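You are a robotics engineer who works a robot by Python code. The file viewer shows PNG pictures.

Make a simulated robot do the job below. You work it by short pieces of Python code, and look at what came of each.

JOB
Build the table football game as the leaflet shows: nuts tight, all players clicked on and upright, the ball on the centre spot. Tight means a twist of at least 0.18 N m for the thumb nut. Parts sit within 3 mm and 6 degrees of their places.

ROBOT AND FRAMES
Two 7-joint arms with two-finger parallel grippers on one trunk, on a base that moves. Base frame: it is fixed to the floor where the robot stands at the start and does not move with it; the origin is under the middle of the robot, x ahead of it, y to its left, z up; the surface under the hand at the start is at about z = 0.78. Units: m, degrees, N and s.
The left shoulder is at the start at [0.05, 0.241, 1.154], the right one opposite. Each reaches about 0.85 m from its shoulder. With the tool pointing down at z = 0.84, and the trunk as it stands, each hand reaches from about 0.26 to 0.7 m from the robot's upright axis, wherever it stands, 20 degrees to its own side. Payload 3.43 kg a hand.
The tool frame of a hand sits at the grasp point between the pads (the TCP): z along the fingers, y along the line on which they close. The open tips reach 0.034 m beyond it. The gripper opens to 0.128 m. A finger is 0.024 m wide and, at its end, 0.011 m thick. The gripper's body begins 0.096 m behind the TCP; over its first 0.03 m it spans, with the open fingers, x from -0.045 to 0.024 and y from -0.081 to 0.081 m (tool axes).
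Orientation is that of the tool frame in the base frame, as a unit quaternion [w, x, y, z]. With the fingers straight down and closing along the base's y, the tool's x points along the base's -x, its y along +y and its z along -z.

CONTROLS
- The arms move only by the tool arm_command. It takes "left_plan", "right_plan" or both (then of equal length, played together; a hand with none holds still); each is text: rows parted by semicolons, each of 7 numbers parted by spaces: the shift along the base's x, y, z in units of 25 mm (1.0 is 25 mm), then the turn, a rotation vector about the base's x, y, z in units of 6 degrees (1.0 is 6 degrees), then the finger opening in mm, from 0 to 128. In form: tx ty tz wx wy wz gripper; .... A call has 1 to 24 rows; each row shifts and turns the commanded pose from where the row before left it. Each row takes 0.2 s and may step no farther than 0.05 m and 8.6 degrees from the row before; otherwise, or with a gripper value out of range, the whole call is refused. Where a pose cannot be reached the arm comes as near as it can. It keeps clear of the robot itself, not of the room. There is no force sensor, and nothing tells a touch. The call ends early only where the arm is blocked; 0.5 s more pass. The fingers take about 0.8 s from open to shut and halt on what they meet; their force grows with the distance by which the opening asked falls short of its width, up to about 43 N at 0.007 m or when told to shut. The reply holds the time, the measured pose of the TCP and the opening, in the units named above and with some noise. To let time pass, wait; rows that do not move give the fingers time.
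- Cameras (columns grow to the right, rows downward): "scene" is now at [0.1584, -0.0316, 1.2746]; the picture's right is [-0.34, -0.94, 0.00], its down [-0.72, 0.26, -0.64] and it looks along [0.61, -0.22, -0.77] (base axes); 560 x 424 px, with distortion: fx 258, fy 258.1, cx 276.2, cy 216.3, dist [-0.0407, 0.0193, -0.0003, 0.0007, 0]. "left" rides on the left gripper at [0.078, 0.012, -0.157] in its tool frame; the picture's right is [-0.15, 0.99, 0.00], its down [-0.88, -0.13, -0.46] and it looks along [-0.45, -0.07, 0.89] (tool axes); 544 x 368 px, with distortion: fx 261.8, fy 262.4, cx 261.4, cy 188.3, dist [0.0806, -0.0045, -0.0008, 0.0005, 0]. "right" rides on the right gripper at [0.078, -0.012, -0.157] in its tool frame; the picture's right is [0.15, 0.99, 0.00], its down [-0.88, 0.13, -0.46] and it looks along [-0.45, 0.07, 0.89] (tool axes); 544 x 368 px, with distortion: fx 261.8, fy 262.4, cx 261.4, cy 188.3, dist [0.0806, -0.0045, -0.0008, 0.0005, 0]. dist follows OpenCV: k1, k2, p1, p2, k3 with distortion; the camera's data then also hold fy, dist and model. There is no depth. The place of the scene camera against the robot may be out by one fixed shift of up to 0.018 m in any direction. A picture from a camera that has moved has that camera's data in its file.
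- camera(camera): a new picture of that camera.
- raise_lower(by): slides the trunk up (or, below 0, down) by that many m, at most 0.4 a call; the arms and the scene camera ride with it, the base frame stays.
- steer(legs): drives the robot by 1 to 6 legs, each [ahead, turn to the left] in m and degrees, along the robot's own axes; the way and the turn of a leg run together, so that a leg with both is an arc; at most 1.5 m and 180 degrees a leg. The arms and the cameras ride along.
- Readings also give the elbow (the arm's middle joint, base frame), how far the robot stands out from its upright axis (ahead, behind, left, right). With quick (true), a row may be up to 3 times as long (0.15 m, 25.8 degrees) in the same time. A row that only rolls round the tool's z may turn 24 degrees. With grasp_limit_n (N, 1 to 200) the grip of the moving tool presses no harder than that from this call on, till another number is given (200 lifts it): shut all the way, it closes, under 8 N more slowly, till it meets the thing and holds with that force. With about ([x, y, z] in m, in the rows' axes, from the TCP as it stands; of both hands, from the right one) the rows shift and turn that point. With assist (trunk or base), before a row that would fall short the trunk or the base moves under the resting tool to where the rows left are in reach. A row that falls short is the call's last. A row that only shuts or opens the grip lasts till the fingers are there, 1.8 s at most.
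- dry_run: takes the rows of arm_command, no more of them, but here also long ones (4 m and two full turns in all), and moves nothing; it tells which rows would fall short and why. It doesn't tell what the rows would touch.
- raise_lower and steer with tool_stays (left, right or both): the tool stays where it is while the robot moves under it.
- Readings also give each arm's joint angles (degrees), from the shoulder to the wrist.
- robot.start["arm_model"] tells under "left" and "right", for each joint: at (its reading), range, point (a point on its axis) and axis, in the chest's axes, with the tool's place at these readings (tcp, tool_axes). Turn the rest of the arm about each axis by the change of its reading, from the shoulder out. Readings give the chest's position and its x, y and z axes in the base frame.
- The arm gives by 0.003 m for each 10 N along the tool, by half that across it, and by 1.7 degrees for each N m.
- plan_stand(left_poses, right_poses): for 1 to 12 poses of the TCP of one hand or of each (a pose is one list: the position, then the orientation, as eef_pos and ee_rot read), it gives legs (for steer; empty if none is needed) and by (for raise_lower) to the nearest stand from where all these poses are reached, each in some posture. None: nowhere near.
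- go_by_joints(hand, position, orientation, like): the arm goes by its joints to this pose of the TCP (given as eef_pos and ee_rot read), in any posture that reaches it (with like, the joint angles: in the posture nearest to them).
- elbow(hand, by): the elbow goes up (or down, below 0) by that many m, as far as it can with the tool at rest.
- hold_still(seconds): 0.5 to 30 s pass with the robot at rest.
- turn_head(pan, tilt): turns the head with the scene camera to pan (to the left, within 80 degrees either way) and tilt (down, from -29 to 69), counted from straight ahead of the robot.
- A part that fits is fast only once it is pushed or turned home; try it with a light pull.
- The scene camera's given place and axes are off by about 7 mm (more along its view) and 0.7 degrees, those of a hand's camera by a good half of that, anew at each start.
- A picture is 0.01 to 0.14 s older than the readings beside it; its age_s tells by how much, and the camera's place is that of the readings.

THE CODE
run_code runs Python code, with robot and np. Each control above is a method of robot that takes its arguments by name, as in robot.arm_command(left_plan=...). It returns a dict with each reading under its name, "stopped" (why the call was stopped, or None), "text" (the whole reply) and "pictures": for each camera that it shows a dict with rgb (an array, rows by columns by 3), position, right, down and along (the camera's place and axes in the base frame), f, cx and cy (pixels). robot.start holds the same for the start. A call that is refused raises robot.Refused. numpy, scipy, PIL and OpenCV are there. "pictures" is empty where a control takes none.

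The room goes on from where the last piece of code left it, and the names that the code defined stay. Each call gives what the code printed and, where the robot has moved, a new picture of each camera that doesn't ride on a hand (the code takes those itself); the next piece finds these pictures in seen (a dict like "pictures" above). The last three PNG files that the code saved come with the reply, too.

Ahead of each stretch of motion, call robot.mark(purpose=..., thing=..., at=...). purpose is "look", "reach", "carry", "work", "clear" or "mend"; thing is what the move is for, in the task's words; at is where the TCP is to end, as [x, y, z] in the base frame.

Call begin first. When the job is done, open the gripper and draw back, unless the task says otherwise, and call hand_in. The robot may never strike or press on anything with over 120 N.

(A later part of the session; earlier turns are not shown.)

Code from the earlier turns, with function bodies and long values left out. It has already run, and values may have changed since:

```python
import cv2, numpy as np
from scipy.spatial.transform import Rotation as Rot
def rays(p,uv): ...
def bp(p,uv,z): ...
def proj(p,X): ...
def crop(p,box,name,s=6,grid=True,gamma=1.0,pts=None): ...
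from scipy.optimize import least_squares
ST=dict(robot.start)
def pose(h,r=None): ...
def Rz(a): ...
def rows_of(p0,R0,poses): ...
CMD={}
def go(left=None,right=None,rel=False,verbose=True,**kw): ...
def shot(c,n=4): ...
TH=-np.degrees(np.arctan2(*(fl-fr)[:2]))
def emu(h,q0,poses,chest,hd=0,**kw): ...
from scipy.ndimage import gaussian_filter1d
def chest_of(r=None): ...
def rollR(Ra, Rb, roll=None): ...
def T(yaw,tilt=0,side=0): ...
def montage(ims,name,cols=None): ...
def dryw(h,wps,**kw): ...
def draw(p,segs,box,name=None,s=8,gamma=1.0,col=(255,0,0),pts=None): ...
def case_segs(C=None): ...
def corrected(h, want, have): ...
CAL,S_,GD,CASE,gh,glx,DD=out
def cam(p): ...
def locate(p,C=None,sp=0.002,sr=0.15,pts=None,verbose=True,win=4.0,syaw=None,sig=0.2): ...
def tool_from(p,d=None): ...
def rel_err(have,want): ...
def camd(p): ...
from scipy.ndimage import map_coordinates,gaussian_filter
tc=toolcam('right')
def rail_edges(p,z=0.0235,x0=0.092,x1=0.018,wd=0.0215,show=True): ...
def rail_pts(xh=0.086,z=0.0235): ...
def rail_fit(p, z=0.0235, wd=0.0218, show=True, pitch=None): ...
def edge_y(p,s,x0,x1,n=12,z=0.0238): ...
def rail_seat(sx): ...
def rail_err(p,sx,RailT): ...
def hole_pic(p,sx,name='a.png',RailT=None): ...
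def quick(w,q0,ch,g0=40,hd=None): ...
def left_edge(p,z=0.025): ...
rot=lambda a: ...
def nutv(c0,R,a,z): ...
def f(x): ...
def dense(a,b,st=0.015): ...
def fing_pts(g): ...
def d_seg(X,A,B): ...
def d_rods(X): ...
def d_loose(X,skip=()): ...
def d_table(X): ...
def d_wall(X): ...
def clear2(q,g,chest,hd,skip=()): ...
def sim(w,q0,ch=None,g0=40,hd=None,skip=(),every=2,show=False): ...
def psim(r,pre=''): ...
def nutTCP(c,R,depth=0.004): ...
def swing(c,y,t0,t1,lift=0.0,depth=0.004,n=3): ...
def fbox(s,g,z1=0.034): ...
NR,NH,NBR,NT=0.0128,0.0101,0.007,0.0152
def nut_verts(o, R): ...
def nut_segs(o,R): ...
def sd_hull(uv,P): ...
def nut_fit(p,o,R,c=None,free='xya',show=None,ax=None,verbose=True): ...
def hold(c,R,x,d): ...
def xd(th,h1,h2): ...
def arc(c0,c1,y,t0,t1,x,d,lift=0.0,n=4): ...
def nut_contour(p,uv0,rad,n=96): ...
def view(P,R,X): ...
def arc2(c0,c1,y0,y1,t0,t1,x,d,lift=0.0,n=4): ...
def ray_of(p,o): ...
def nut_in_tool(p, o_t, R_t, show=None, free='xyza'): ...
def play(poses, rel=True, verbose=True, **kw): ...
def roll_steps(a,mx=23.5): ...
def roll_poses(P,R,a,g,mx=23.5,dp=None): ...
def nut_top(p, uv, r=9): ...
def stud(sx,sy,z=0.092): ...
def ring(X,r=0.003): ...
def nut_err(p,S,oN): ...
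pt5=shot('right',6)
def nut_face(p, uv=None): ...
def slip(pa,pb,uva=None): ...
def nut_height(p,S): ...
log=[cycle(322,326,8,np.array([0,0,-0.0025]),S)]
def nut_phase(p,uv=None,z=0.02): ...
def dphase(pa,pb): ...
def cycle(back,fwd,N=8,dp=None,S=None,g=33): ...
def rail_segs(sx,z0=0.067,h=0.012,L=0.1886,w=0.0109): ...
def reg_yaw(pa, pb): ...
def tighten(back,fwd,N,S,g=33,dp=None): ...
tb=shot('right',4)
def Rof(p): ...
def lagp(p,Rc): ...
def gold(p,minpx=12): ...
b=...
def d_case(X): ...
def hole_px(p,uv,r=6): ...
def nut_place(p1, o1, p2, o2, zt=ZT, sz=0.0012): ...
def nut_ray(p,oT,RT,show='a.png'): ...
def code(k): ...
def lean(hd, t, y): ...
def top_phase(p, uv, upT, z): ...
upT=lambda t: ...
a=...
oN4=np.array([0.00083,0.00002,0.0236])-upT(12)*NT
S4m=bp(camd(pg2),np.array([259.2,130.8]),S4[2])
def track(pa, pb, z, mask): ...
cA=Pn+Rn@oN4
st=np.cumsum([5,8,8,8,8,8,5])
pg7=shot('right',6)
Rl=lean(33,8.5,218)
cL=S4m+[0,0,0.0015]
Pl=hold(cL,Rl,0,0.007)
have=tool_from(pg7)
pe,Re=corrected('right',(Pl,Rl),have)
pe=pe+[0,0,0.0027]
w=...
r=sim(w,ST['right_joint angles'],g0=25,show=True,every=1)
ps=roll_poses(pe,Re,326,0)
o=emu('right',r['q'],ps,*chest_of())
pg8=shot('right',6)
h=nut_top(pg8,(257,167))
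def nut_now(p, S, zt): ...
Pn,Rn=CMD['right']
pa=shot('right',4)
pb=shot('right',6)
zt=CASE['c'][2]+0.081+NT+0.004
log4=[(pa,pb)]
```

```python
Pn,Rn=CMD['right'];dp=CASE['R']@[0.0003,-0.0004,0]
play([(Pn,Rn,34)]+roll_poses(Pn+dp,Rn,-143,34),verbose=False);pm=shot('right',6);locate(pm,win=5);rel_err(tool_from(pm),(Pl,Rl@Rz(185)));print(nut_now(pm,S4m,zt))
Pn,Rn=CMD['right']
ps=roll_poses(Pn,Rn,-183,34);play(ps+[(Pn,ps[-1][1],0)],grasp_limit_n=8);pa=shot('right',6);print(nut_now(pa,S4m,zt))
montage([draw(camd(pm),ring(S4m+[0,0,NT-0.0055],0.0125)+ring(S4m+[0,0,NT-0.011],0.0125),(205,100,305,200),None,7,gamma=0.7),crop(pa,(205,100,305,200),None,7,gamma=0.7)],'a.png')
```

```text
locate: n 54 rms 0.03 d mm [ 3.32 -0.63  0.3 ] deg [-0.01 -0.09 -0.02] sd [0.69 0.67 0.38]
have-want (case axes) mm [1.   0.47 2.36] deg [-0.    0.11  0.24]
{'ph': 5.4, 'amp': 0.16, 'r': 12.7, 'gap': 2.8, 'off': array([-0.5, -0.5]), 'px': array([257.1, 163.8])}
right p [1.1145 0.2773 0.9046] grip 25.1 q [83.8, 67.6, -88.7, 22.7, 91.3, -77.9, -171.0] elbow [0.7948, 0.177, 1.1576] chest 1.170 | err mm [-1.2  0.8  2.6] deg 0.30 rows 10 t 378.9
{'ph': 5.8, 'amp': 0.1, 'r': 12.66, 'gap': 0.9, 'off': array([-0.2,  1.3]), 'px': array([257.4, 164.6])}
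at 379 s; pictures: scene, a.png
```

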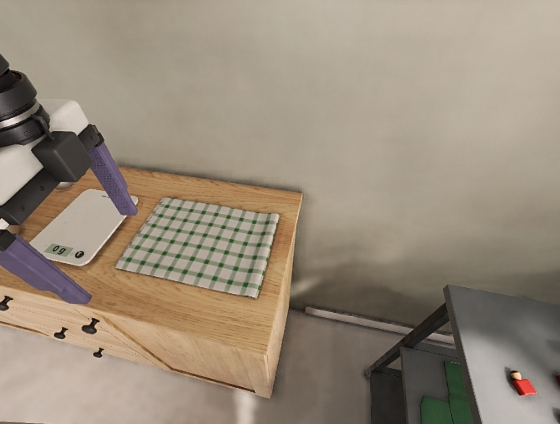

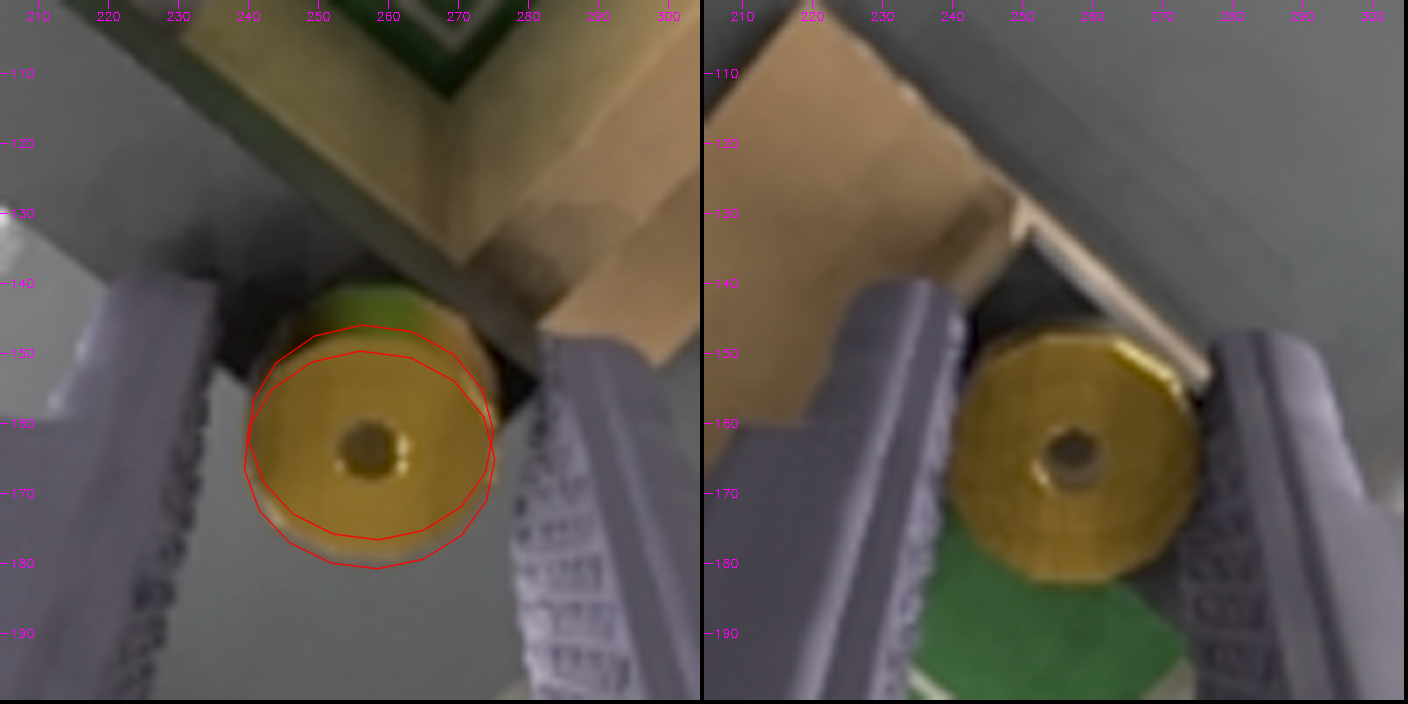

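```python
def stroke4(pa,fwd=326,back=326,N=8,nxt=True):
    Pn,Rn=CMD['right'];r=play(roll_poses(Pn,Rn,fwd,0),verbose=False);pb=shot('right',5);a,b=nut_now(pa,S4m,zt),nut_now(pb,S4m,zt)
    print('t',ST['t'],r['stopped'],'q',ST['right_joint angles'],'chest',ST['chest position'][2],'grip',pa['r']['right_grip_width'],ST['right_grip_width'],'\n  ',a,'\n  ',b,'slip %.1f'%((b['ph']-a['ph']-fwd+15)%30-15));return pb
def back4(back=326,N=8):
    Pn,Rn=CMD['right'];ps=[(Pn,Rn,34)]+roll_poses(Pn,Rn,-back,34);play(ps+[(Pn,ps[-1][1],0)],grasp_limit_n=N,verbose=False);return shot('right',5)
pb=stroke4(pa);log4.append((pa,pb))
pa=back4();pb=stroke4(pa);log4.append((pa,pb))
montage([crop(l[k],(225,125,295,195),None,5,gamma=0.7) for k in(0,1) for l in log4],'a.png',3)
```

```text
t 382.2 None q [84.1, 68.1, -88.8, 23.5, 91.3, -78.2, 155.8] chest 1.1682 grip 0.0251 0.0253 
   {'ph': 5.8, 'amp': 0.1, 'r': 12.66, 'gap': 0.9, 'off': array([-0.2,  1.3]), 'px': array([257.4, 164.6])} 
   {'ph': 8.8, 'amp': 0.09, 'r': 12.81, 'gap': -0.4, 'off': array([-0.2,  1.3]), 'px': array([258.4, 162.9])} slip 7.0
t 392.4 None q [78.2, 66.6, -72.9, 21.4, 80.8, -80.1, 154.6] chest 1.1738 grip 0.0247 0.0255 
   {'ph': 6.5, 'amp': 0.09, 'r': 12.54, 'gap': 0.6, 'off': array([0.5, 0.6]), 'px': array([257.2, 164.4])} 
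   {'ph': 5.1, 'amp': 0.09, 'r': 12.74, 'gap': -0.9, 'off': array([-0.6,  1.5]), 'px': array([258.3, 162.4])} slip 2.6
at 392 s; pictures: scene, a.png
```

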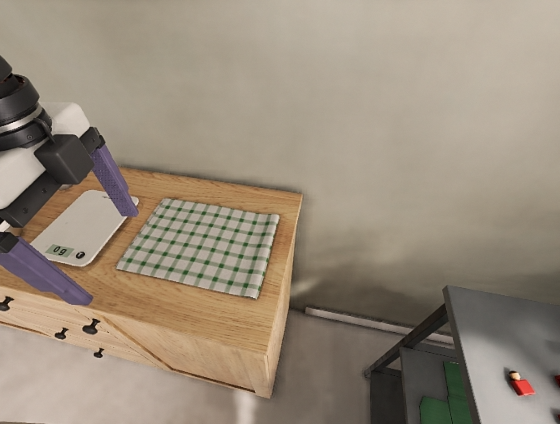

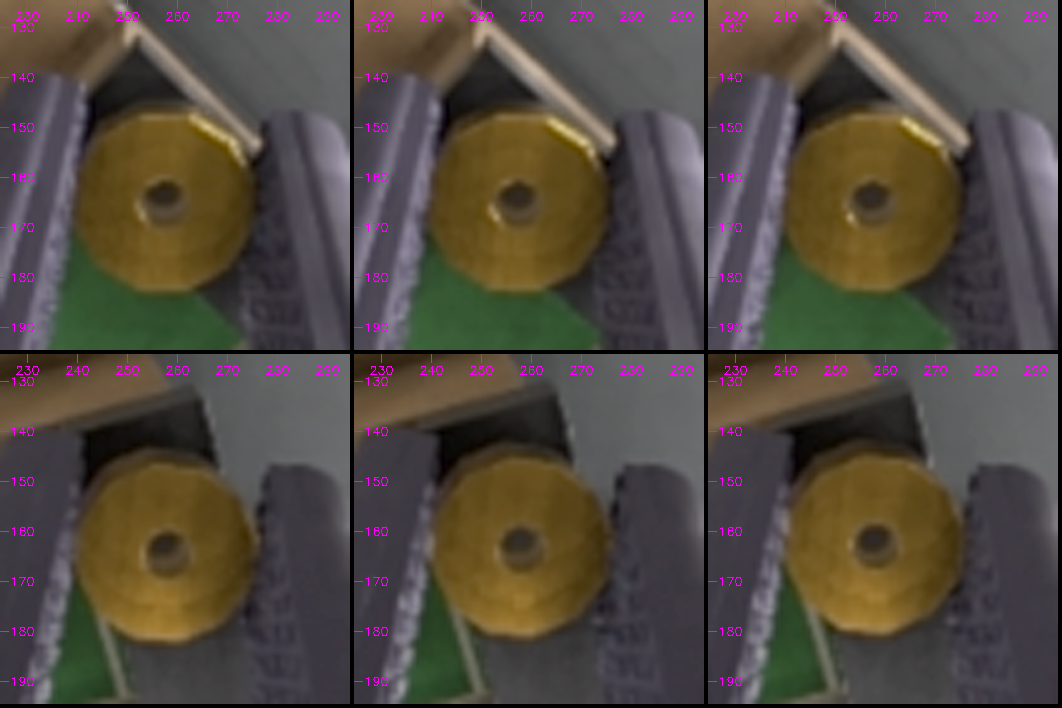

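```python
def shift_of(pa,pb,box):
    ga,gb=[cv2.GaussianBlur(p['rgb'].astype(np.float32).mean(2),(0,0),0.7) for p in(pa,pb)];x0,y0,x1,y1=box;yy,xx=np.mgrid[y0:y1,x0:x1].astype(float);A=ga[y0:y1,x0:x1]
    cx,cy=257,165
    def f(x):
        X,Y=xx-cx,yy-cy;B=map_coordinates(gb,[cy+Y*(1+x[3])+X*x[2]+x[1],cx+X*(1+x[3])-Y*x[2]+x[0]],order=3);return np.r_[(B*(1+x[4])+x[5]-A).ravel(),x[2]/0.001,x[3]/0.0003]
    return least_squares(f,np.zeros(6),loss='soft_l1',f_scale=2,x_scale=[1,1,.01,.01,.1,10]).x
def outline(p,c0):
    im=p['rgb'].astype(float);g=gaussian_filter(im[...,0]-im[...,2],0.5);a=np.radians(np.arange(0,360,3.));r=np.arange(14,21,0.05)
    A=map_coordinates(g,[c0[1]+np.outer(r,np.sin(a)),c0[0]+np.outer(r,np.cos(a))],order=3);G=np.clip(-np.gradient(A,axis=0),0,None)**3;rr=(G*r[:,None]).sum(0)/G.sum(0)
    M=np.c_[np.ones(len(a)),np.cos(a),np.sin(a)];k=np.linalg.lstsq(M,rr,rcond=None)[0];return (np.array(c0)+k[1:]).round(2),round(k[0],3)
for k in(0,1):
    for l in log4:
        x=shift_of(log4[0][k],l[k],(225,105,290,140));c,r=outline(l[k],(257.5,164));print(k,'bg shift',x[:2].round(2),'nut',c,'r',r,'nut-bg',(c-x[:2]).round(2))
montage([crop(l[k],(249,155,267,173),None,18,gamma=0.7,grid=False) for k in(0,1) for l in log4],'a.png',3)
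```

```text
0 bg shift [0. 0.] nut [257.36 164.72] r 18.169 nut-bg [257.36 164.72]
0 bg shift [0.01 0.  ] nut [257.3  164.77] r 18.092 nut-bg [257.29 164.77]
0 bg shift [0.04 0.02] nut [257.21 164.74] r 17.931 nut-bg [257.17 164.72]
1 bg shift [0. 0.] nut [257.73 163.99] r 18.091 nut-bg [257.73 163.99]
1 bg shift [ 0.01 -0.01] nut [257.76 162.96] r 17.962 nut-bg [257.75 162.97]
1 bg shift [-0.01 -0.02] nut [257.77 162.47] r 17.823 nut-bg [257.78 162.49]
at 392 s; pictures: a.png
```

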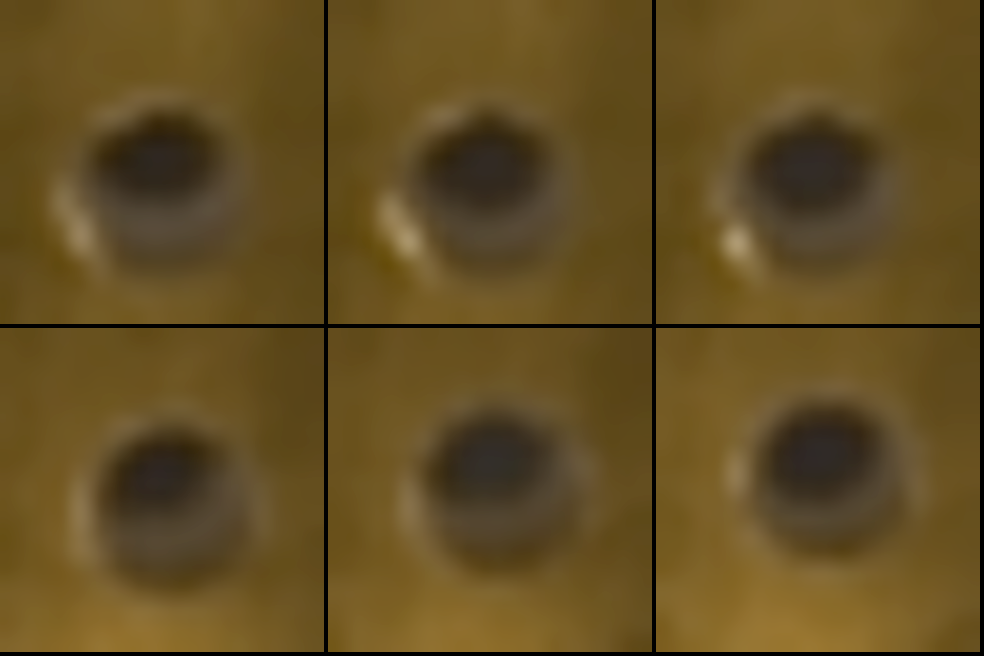

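```python
pa=back4(322);pb=stroke4(pa,311);log4.append((pa,pb));print(outline(pa,(257.5,164)),outline(pb,(257.5,163)))
montage([crop(l[k],(225,125,295,195),None,5,gamma=0.7) for k in(0,1) for l in log4[-2:]],'a.png',2)
```

```text
t 401.3 None q [78.5, 67.4, -75.4, 22.6, 82.9, -79.5, 144.1] chest 1.1741 grip 0.0252 0.0255 
   {'ph': 6.6, 'amp': 0.11, 'r': 12.44, 'gap': -0.5, 'off': array([-0.2,  1.9]), 'px': array([257.5, 164.3])} 
   {'ph': 25.4, 'amp': 0.13, 'r': 12.82, 'gap': -0.7, 'off': array([-0.1,  1.6]), 'px': array([258.8, 162.4])} slip 7.8
(array([257.21, 164.21]), np.float64(17.932)) (array([258.13, 161.95]), np.float64(18.146))
at 401 s; pictures: scene, a.png
```

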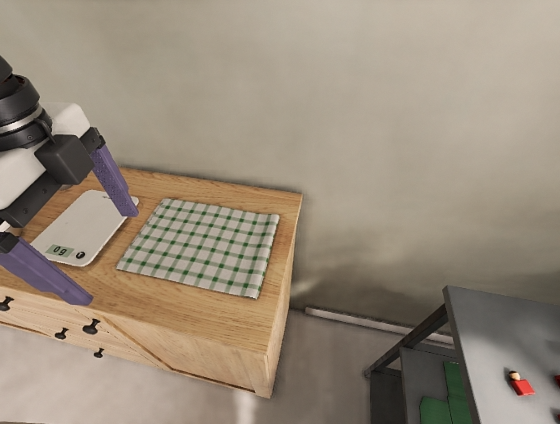

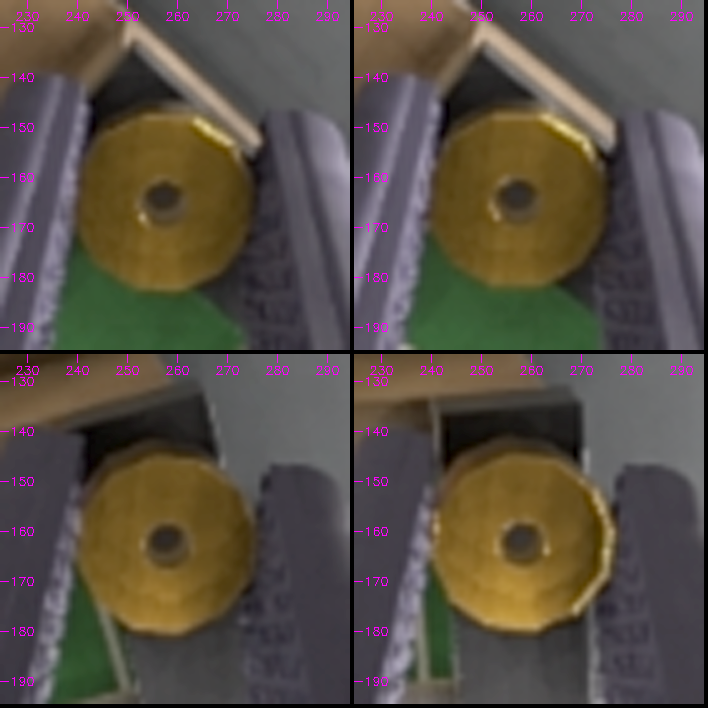

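```python
pa=back4(311);pb=stroke4(pa,311);log4.append((pa,pb));print(outline(pa,(257.5,164)),outline(pb,(257.5,163)))
montage([crop(l[k],(225,125,295,195),None,5,gamma=0.7) for k in(0,1) for l in log4[-3:]],'a.png',3)
montage([crop(l[k],(249,155,267,173),None,14,gamma=0.7,grid=False) for k in(0,1) for l in log4]+[crop(P_,(249,157,267,175),None,14,gamma=0.7,grid=False) for P_ in(pt5,log[0][0],log[2][0],log[3][0],tb)],'b.png',5)
```

```text
t 410.5 None q [78.2, 66.8, -73.4, 21.6, 81.4, -79.8, 143.4] chest 1.1726 grip 0.0254 0.0262 
   {'ph': 27.6, 'amp': 0.11, 'r': 12.5, 'gap': -0.7, 'off': array([-0.1,  1.9]), 'px': array([257.5, 164.2])} 
   {'ph': 16.8, 'amp': 0.12, 'r': 12.82, 'gap': -0.0, 'off': array([0.2, 1.4]), 'px': array([258.8, 163.2])} slip 8.2
(array([257.11, 163.96]), np.float64(17.956)) (array([257.81, 162.99]), np.float64(18.043))
at 410 s; pictures: scene, a.png, b.png
```

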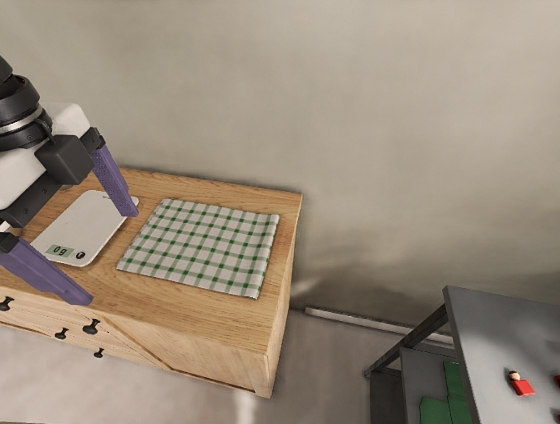

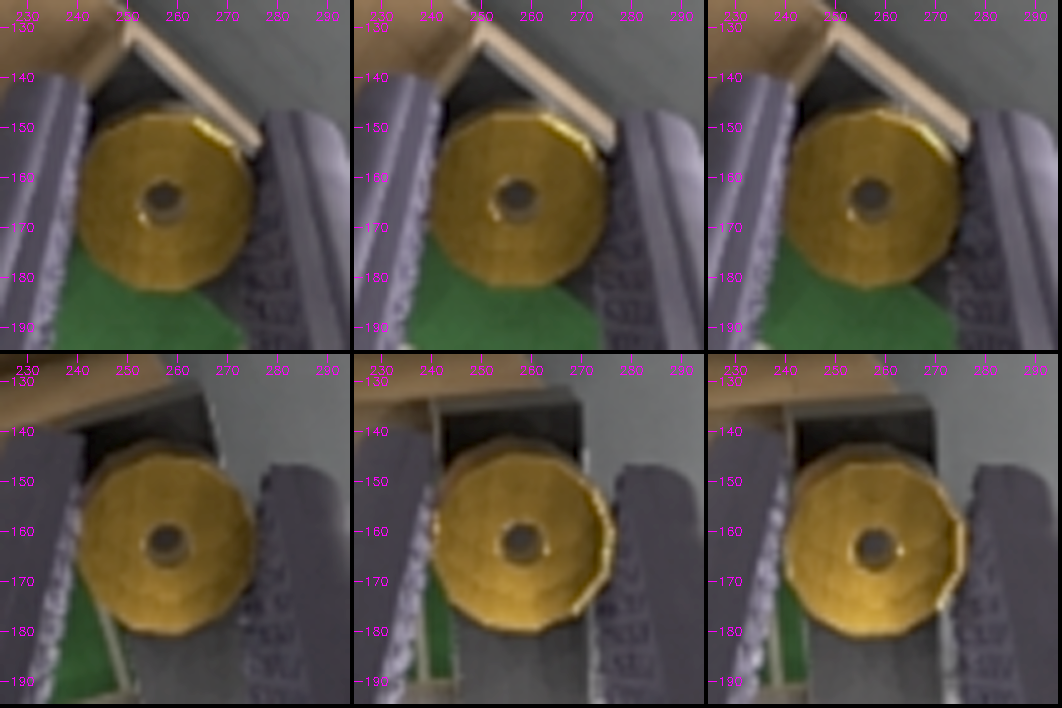

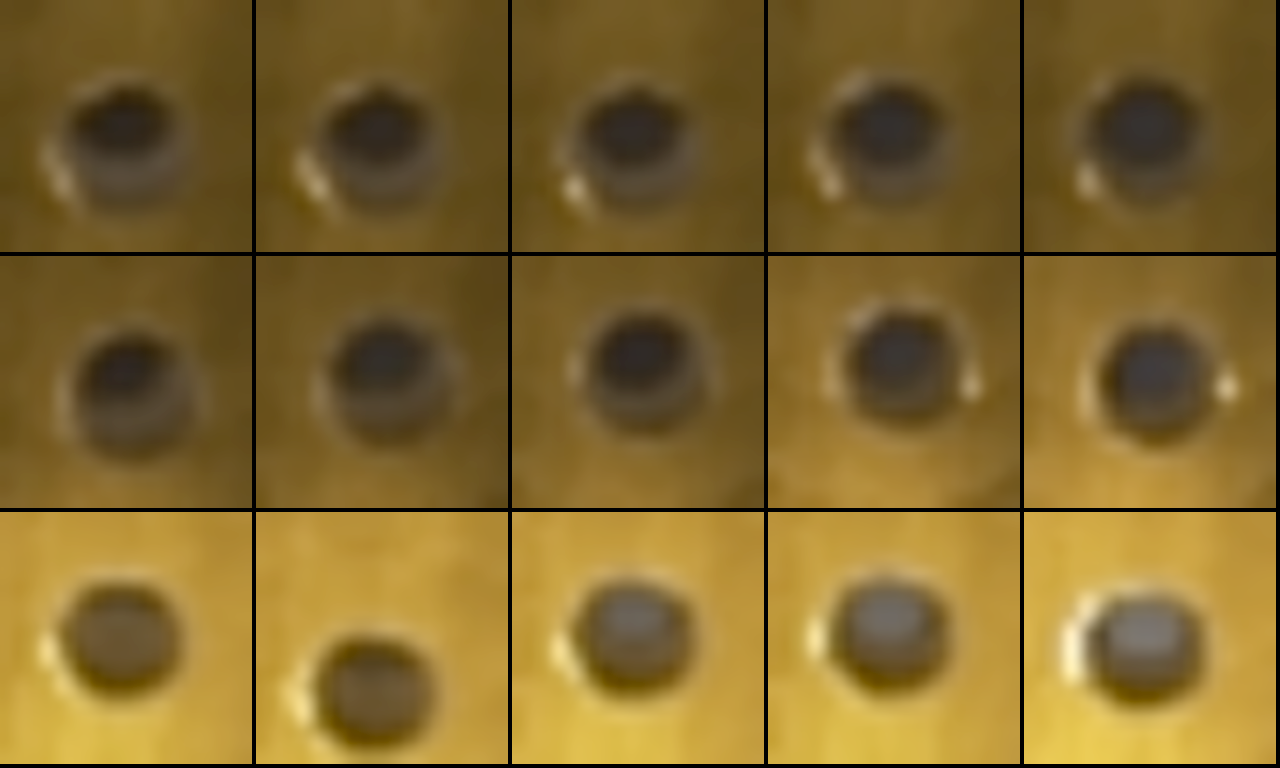

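```python
def lag(): return float(np.degrees(Rot.from_matrix(CMD['right'][1].T@pose('right')[1]).as_rotvec()[2]))
def lagn(n=8):
    o=[]
    for i in range(n):
        r=robot.camera(camera='right');o.append(np.degrees(Rot.from_matrix(CMD['right'][1].T@pose('right',r)[1]).as_rotvec()[2]))
    return round(float(np.mean(o)),2)
pa=back4(160,24);locate(pa,win=5);a=nut_now(pa,S4m,zt-0.004);print(a,ST['right_grip_width'],lagn(),ST['right_joint angles'])
Pn,Rn=CMD['right'];play(roll_poses(Pn,Rn,45,0,mx=12));pb=shot('right',5);locate(pb,win=5);b=nut_now(pb,S4m,zt-0.004);print(b,ST['right_grip_width'],lagn())
montage([crop(P_,(215,120,305,200),None,7,gamma=0.7) for P_ in(pa,pb)],'a.png')
```

```text
locate: n 81 rms 0.04 d mm [ 1.2  -0.83  1.43] deg [-0.06 -0.11 -0.03] sd [0.51 0.69 0.28]
Traceback (most recent call last):
  File "code232", line 7, in <module>
    pa=back4(160,24);locate(pa,win=5);a=nut_now(pa,S4m,zt-0.004);print(a,ST['right_grip_width'],lagn(),ST['right_joint angles'])
                                                                                                ~~~~^^
  File "code232", line 5, in lagn
    r=robot.camera(camera='right');o.append(np.degrees(Rot.from_matrix(CMD['right'][1].T@pose('right',r)[1]).as_rotvec()[2]))
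                                                                                         ~~~~^^^^^^^^^^^
  File "code5", line 13, in pose
    return np.array(r[h+'_eef_pos'],float),q2R(r[h+'_ee_rot'])
                    ~^^^^^^^^^^^^^^
KeyError: 'right_eef_pos'
at 415 s; pictures: scene
```

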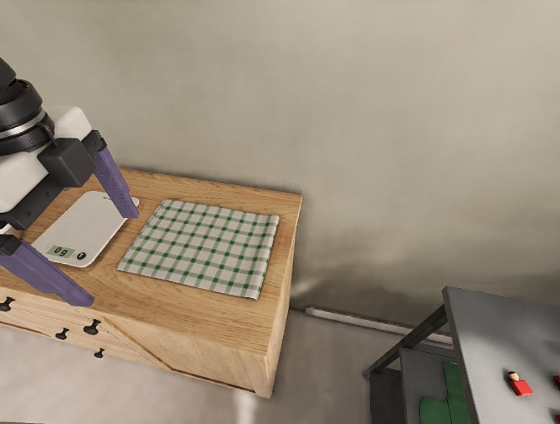

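```python
print(a,ST['right_grip_width'],'lag %.2f'%lag(),ST['right_joint angles'])
Pn,Rn=CMD['right'];play(roll_poses(Pn,Rn,45,0,mx=12));pb=shot('right',5);locate(pb,win=5);b=nut_now(pb,S4m,zt-0.004);print(b,ST['right_grip_width'],'lag %.2f'%lag())
montage([crop(P_,(215,120,305,200),None,7,gamma=0.7) for P_ in(pa,pb)],'a.png')
```

```text
{'ph': 17.9, 'amp': 0.08, 'r': 12.68, 'gap': -0.4, 'off': array([-0.4, -0. ]), 'px': array([256.8, 163.5])} 0.0249 lag -0.23 [76.5, 66.7, -69.7, 21.4, 79.6, -79.7, -17.2]
right p [1.1154 0.2769 0.9035] grip 24.8 q [76.6, 65.1, -66.8, 18.9, 75.9, -80.3, 26.8] elbow [0.7924, 0.1886, 1.1522] chest 1.178 | err mm [-0.3  0.4  1.5] deg 0.68 rows 5 t 416.2
locate: n 60 rms 0.06 d mm [ 1.23 -0.9   0.92] deg [ 0.08 -0.11  0.07] sd [0.82 0.64 0.4 ]
{'ph': 26.9, 'amp': 0.09, 'r': 12.71, 'gap': 0.6, 'off': array([ 0.4, -0. ]), 'px': array([257.4, 163. ])} 0.0248 lag -0.44
at 416 s; pictures: scene, a.png
```

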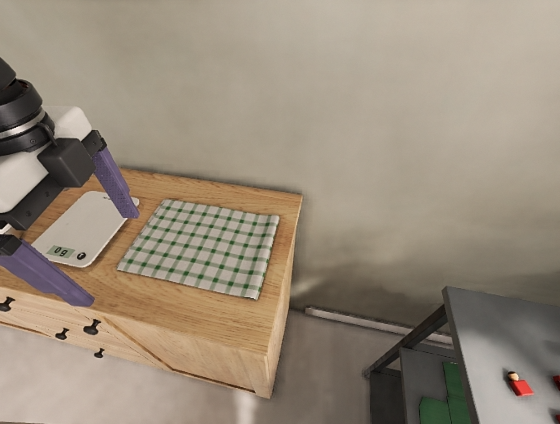

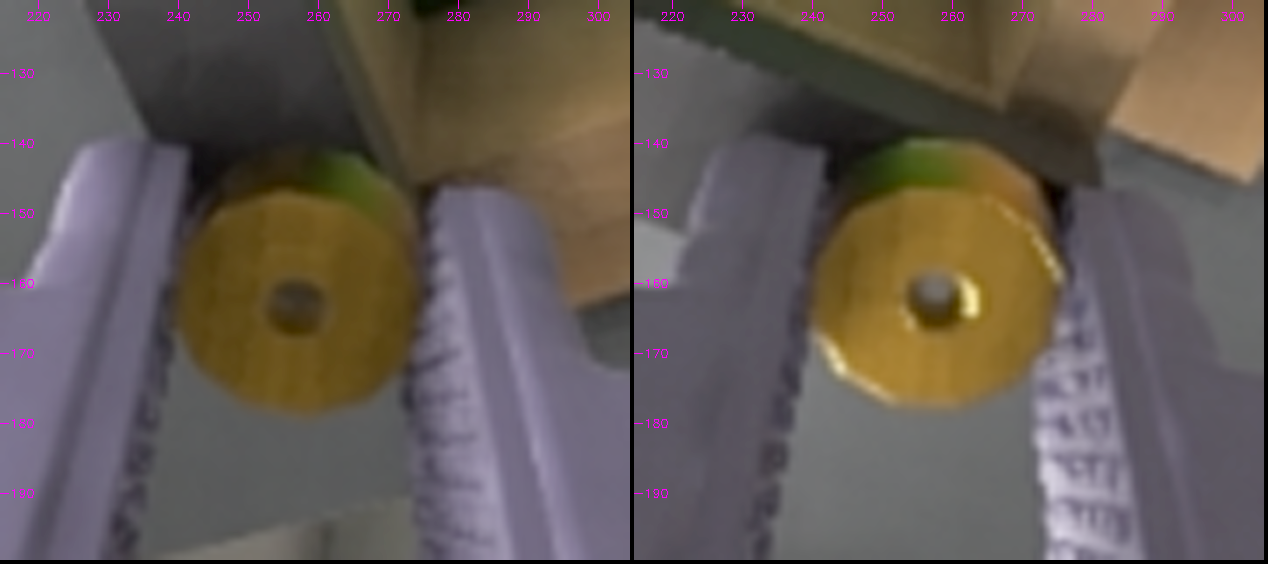

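```python
Rc=CMD['right'][1]
print(lagp(pa,Rc@Rz(-45)),lagp(pb,Rc))
for i in range(3): p=shot('right',6);print(lagp(p,Rc))
for P_,R_ in((pa,Rc@Rz(-45)),(pb,Rc)):
    P2=dict(P_);locate(P2,win=5,sr=0.3,syaw=2);print('vision lag',np.degrees(Rot.from_matrix(R_.T@tool_from(P2)[1]).as_rotvec()).round(2))
```

```text
[-0.23, -0.23] [-0.44, -0.37]
[-0.44, -0.37]
[-0.44, -0.37]
[-0.44, -0.37]
locate: n 80 rms 0.03 d mm [ 1.13 -0.53  1.57] deg [-0.14 -0.12 -0.04] sd [0.66 1.01 0.39]
vision lag [-0.16 -0.01 -0.22]
locate: n 60 rms 0.05 d mm [ 0.58 -1.63  0.7 ] deg [ 0.25 -0.27  0.12] sd [1.15 1.17 0.47]
vision lag [ 0.5  -0.1  -0.48]
at 416 s; pictures: none, as the robot has not moved
```

```python
Pn,Rn=CMD['right'];play([(Pn,Rn@Rz(t),0) for t in(6,17,25)],grasp_limit_n=28)
pc_=shot('right',6);locate(pc_,win=5,sr=0.3,syaw=2);Rc=CMD['right'][1]
print('vision lag',np.degrees(Rot.from_matrix(Rc.T@tool_from(pc_)[1]).as_rotvec()).round(2),lagp(pc_,Rc),nut_now(pc_,S4m,zt-0.004))
montage([crop(P_,(215,120,305,200),None,7,gamma=0.7) for P_ in(pb,pc_)],'a.png')
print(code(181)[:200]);
for l in log[:2]: print(l[0]['r']['right_joint angles'][6],l[1]['r']['right_joint angles'][6])
```

```text
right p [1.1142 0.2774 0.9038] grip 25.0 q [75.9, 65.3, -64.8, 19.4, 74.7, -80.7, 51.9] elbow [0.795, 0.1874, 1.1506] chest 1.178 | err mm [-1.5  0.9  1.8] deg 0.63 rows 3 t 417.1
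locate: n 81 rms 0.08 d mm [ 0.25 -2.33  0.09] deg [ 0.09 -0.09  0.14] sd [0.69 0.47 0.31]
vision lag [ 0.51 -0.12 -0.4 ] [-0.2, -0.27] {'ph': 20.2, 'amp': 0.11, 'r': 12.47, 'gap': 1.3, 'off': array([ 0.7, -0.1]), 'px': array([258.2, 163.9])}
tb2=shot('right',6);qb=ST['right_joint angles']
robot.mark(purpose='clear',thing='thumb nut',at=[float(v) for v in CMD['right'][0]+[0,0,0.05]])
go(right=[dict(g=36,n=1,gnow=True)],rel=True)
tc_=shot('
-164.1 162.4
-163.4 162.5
at 417 s; pictures: scene, a.png
```

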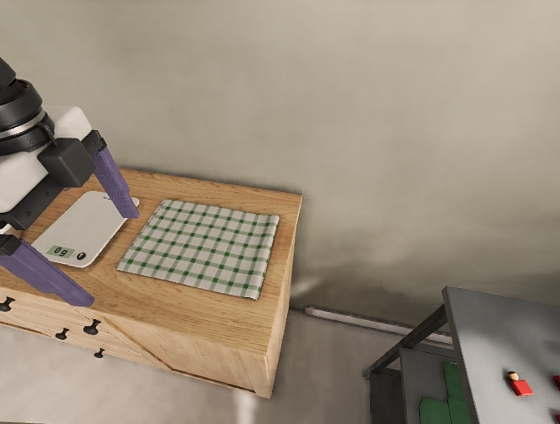

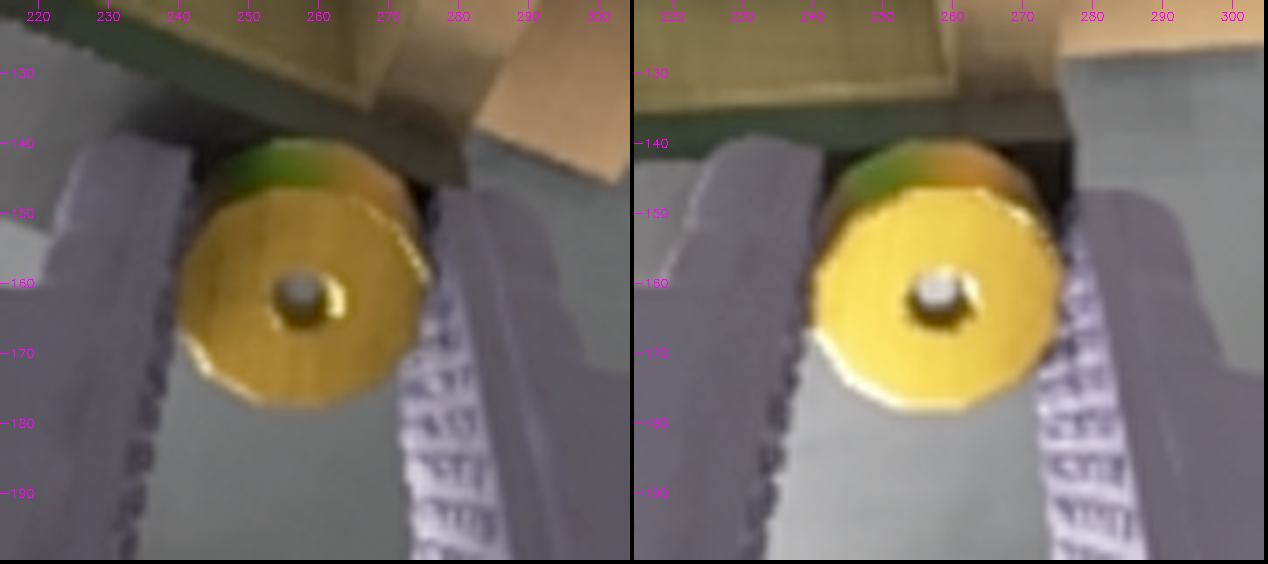

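```python
def vlag(p):
    locate(p,win=5,sr=0.3,syaw=2,verbose=False);Rc=CMD['right'][1]
    print('t',ST['t'],'q7',ST['right_joint angles'][6],'grip',ST['right_grip_width'],'n',len(p['ob']),'vision lag',np.degrees(Rot.from_matrix(Rc.T@tool_from(p)[1]).as_rotvec()).round(2),lagp(p,Rc))
Pn,Rn=CMD['right'];play(roll_poses(Pn,Rn,45,0,mx=16),grasp_limit_n=20,verbose=False)
pd_=shot('right',6);vlag(pd_);print(nut_now(pd_,S4m,zt-0.004))
montage([crop(P_,(215,120,305,200),None,7,gamma=0.7) for P_ in(pc_,pd_)],'a.png')
```

```text
t 418.3 q7 97.7 grip 0.0262 n 78 vision lag [ 0.17 -0.32 -0.18] [0.01, -0.05]
{'ph': 29.2, 'amp': 0.12, 'r': 12.79, 'gap': 2.0, 'off': array([ 0.6, -0.9]), 'px': array([259.1, 162.9])}
at 418 s; pictures: scene, a.png
```

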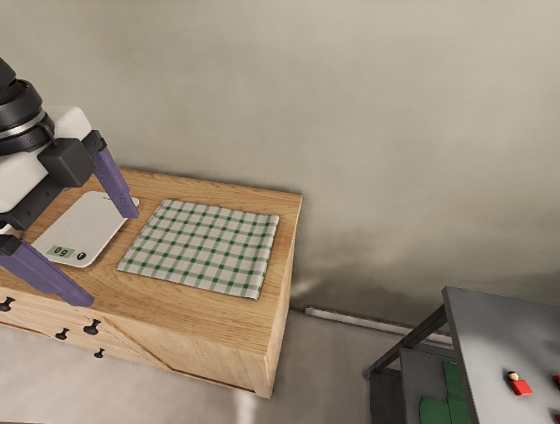

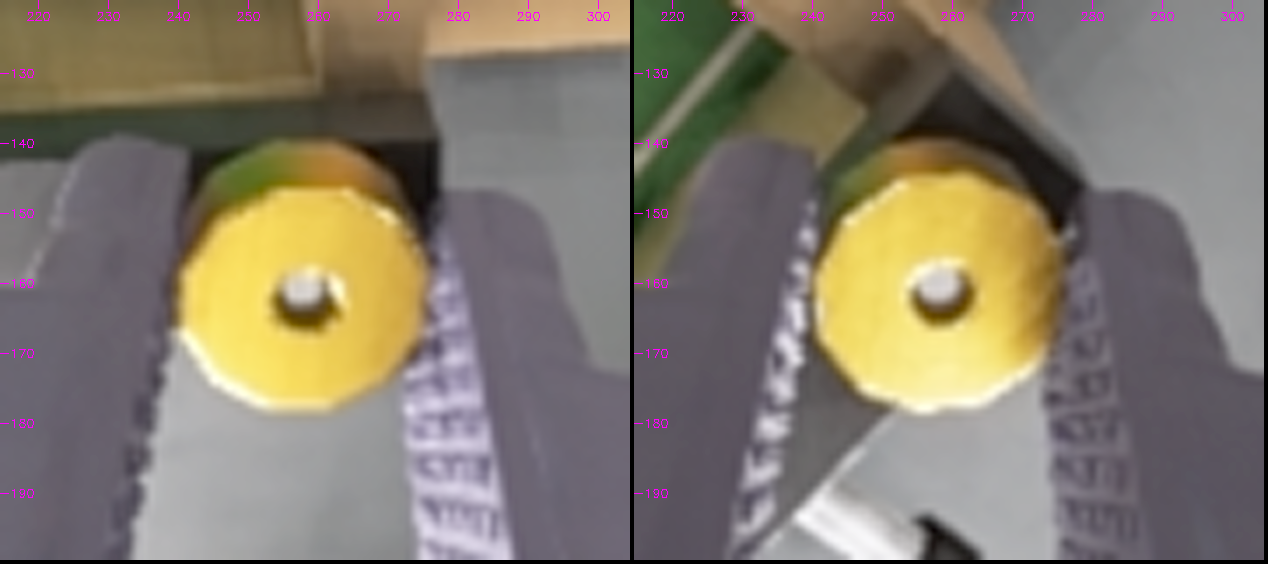

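```python
Pn,Rn=CMD['right'];play([(Pn,Rn,34)],verbose=False);pe_=shot('right',6);print('spring',reg_yaw(pd_,pe_));vlag(pe_);print(nut_now(pe_,S4m,zt-0.004))
have=tool_from(pe_);rel_err(have,(Pl,Rl@Rz(262)))
ya,yb,tk=62,4,13
cK=S4m+[0,0,0.0005];Rk=T(ya,tk);Pk=hold(cK,Rk,0,0.006)
pe,Re=corrected('right',(Pk,Rk),have)
back=rollR(Rn,Re,None);print(np.degrees(np.linalg.norm(back[0])),back[1])
ps=roll_poses(Pn,Rn,back[1],34);o=emu('right',ST['right_joint angles'],ps,*chest_of())
r=sim([dict(p=pe,R=Re,n=2)]+arc2(cK+pe-Pk,cK+pe-Pk,ya,yb,tk,tk,0,0.006,0,n=6),o[-1][0],g0=30,show=True,every=1);print(r['Q'].round(0))
```

```text
spring (0.132, array([1.32, 1.18]), 111)
t 420.1 q7 98.1 grip 0.0341 n 73 vision lag [-0.13 -0.21 -0.02] [0.02, -0.04]
{'ph': 0.1, 'amp': 0.14, 'r': 12.86, 'gap': 1.5, 'off': array([ 0.4, -0.8]), 'px': array([257.3, 163.6])}
have-want (case axes) mm [ 0.11 -0.61  1.95] deg [ 1.21  0.58 -9.81]
6.601039718717356 -115.43889709547835
 rows 11 err 0.0000 q [ 70.  69. -63.  33.  70. -80.  50.] lim [ 98.  72.  84.  23.  81.  35. 122.] dq 9 {'fcase': -0.003, 'frods': 0.015}
[[ 72.  68. -62.  25.  77. -79. -16.]
 [ 68.  72. -61.  30.  81. -77. -15.]
 [ 65.  74. -60.  34.  83. -75. -11.]
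 [ 64.  75. -60.  37.  83. -75.  -2.]
 [ 64.  75. -61.  39.  81. -75.   7.]
 [ 64.  75. -61.  40.  79. -75.  16.]
 [ 65.  74. -62.  40.  77. -76.  25.]
 [ 66.  73. -62.  39.  75. -77.  33.]
 [ 67.  72. -62.  37.  73. -78.  40.]
 [ 69.  70. -63.  35.  71. -79.  47.]
 [ 70.  69. -63.  33.  70. -80.  50.]]
at 420 s; pictures: scene
```

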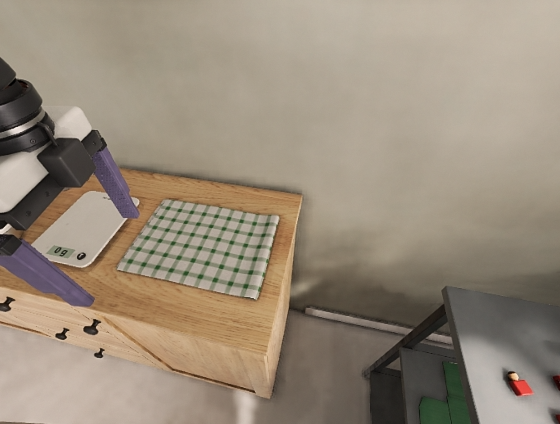

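```python
ya=70;Rk=T(ya,tk);Pk=hold(cK,Rk,0,0.006);pe,Re=corrected('right',(Pk,Rk),have);back=rollR(Rn,Re,None)
ps=roll_poses(Pn,Rn,back[1],34);P1,R1=ps[-1][:2];ps+=[((P1+pe)/2,Rot.from_matrix([R1,Re]).mean().as_matrix(),34),(pe,Re,34)]
print(robot.dry_run(right_plan='; '.join(rows_of(Pn,Rn,ps)))['text'])
play(ps);p0_=shot('right',6);vlag(p0_);rel_err(tool_from(p0_),(Pk,Rk));print(nut_now(p0_,S4m,zt-0.004))
crop(p0_,(215,120,305,200),'a.png',7,gamma=0.7);print(proj(tc,np.array([[0,0,0.028]+upT(-tk)*0.0037])))
```

```text
every row is in reach
right p [1.1162 0.2745 0.9002] grip 34.1 q [65.0, 72.7, -56.2, 29.5, 83.2, -76.9, -25.7] elbow [0.7938, 0.1425, 1.145] chest 1.179 | err mm [0.8 1.3 0.5] deg 0.21 rows 9 t 422.4
t 422.4 q7 -25.7 grip 0.0341 n 82 vision lag [0.41 0.18 0.07] [0.2, 0.06]
have-want (case axes) mm [ 0.79  1.26 -0.59] deg [-0.56 -0.33 -0.21]
{'ph': 1.8, 'amp': 0.11, 'r': 12.59, 'gap': 0.4, 'off': array([-0.3,  0.4]), 'px': array([258.4, 164.8])}
[[256.9254 165.3007]]
at 422 s; pictures: scene, a.png
```

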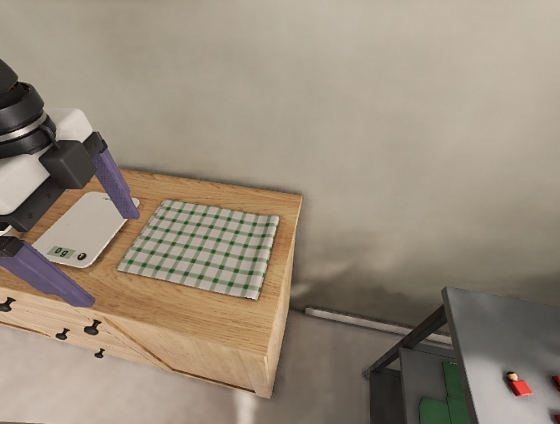

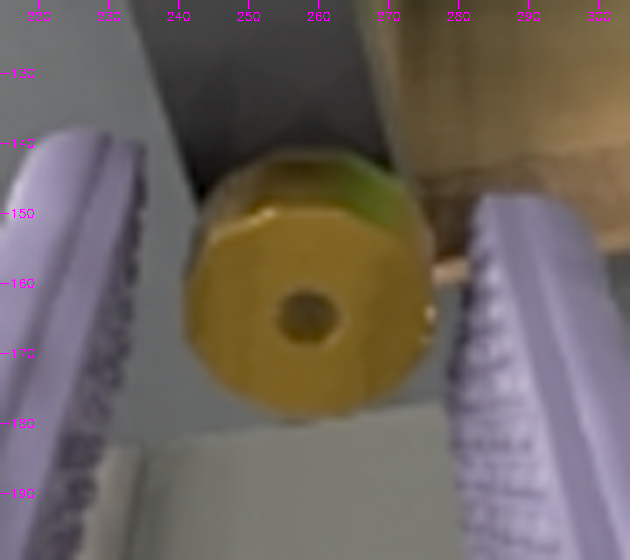

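```python
def cone(angs,N=None,first=None):
    Pn,Rn=CMD['right'];cA=Pn+Rn@[0,0,0.028];ps=[(cA+Rz(-a)@(Pn-cA),Rz(-a)@Rn,0) for a in np.cumsum(angs)]
    return play(ps,verbose=False,**({} if N is None else dict(grasp_limit_n=N)))
Pn,Rn=CMD['right'];Pn=Pn+Rn@[0.0001,0.0008,0]
play([(Pn,Rn,34),(Pn,Rn,0)],grasp_limit_n=24,verbose=False);p1_=shot('right',6);vlag(p1_);print(nut_now(p1_,S4m,zt-0.004))
cone([5,8,8,8,8,8]);p2_=shot('right',6);vlag(p2_);print(nut_now(p2_,S4m,zt-0.004))
print(top_phase(p1_,nut_top(p1_,(257,165)),upT(-tk),0.0245),top_phase(p2_,nut_top(p2_,(257,165)),upT(-tk),0.0245))
montage([crop(P_,(215,120,305,200),None,7,gamma=0.7) for P_ in(p1_,p2_)],'a.png')
```

```text
t 423.5 q7 -25.1 grip 0.0244 n 84 vision lag [0.38 0.18 0.13] [0.09, 0.13]
{'ph': 29.0, 'amp': 0.13, 'r': 12.65, 'gap': 0.4, 'off': array([-0.2,  0.3]), 'px': array([256.9, 165.4])}
t 425.2 q7 29.6 grip 0.0246 n 50 vision lag [ 0.29 -0.05 -0.25] [-0.28, -0.37]
{'ph': 16.0, 'amp': 0.13, 'r': 12.71, 'gap': 0.0, 'off': array([ 0.1, -0.2]), 'px': array([256.6, 165.6])}
(-7.8, np.float64(0.133), 12.74, array([-0.56, -0.1 , 24.41])) (-5.3, np.float64(0.131), 12.8, array([-1.11,  0.01, 24.49]))
at 425 s; pictures: scene, a.png
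```

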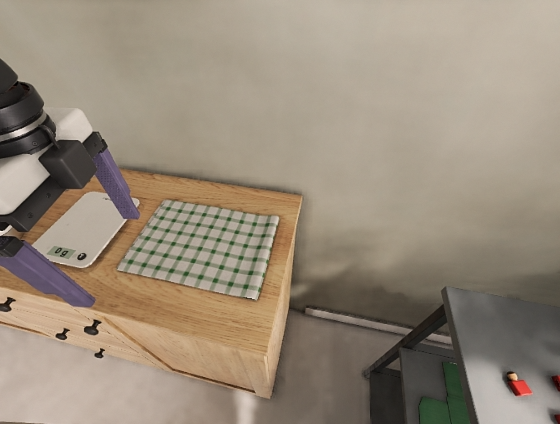

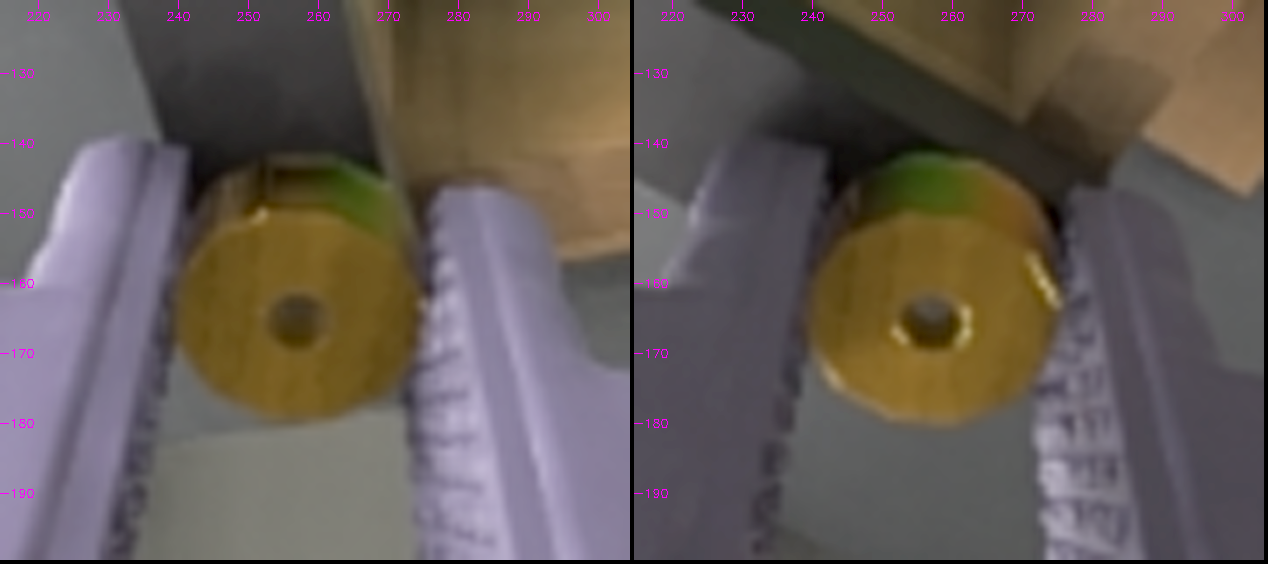

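```python
cone([6,8,8,8]);p3_=shot('right',6);vlag(p3_);print(nut_now(p3_,S4m,zt-0.004))
print(top_phase(p3_,nut_top(p3_,(257,165)),upT(-tk),0.0245),ST['right_joint angles'])
montage([crop(P_,(215,120,305,200),None,7,gamma=0.7) for P_ in(p2_,p3_)],'a.png')
```

```text
t 426.7 q7 55.8 grip 0.0249 n 71 vision lag [ 0.19 -0.04 -0.26] [-0.18, -0.24]
{'ph': 9.0, 'amp': 0.09, 'r': 12.67, 'gap': 1.1, 'off': array([ 0.7, -0.4]), 'px': array([256.9, 167.1])}
(-12.6, np.float64(0.122), 12.65, array([-1.47, -0.02, 24.31])) [70.5, 64.8, -57.4, 27.2, 62.3, -82.7, 55.8]
at 427 s; pictures: scene, a.png
```

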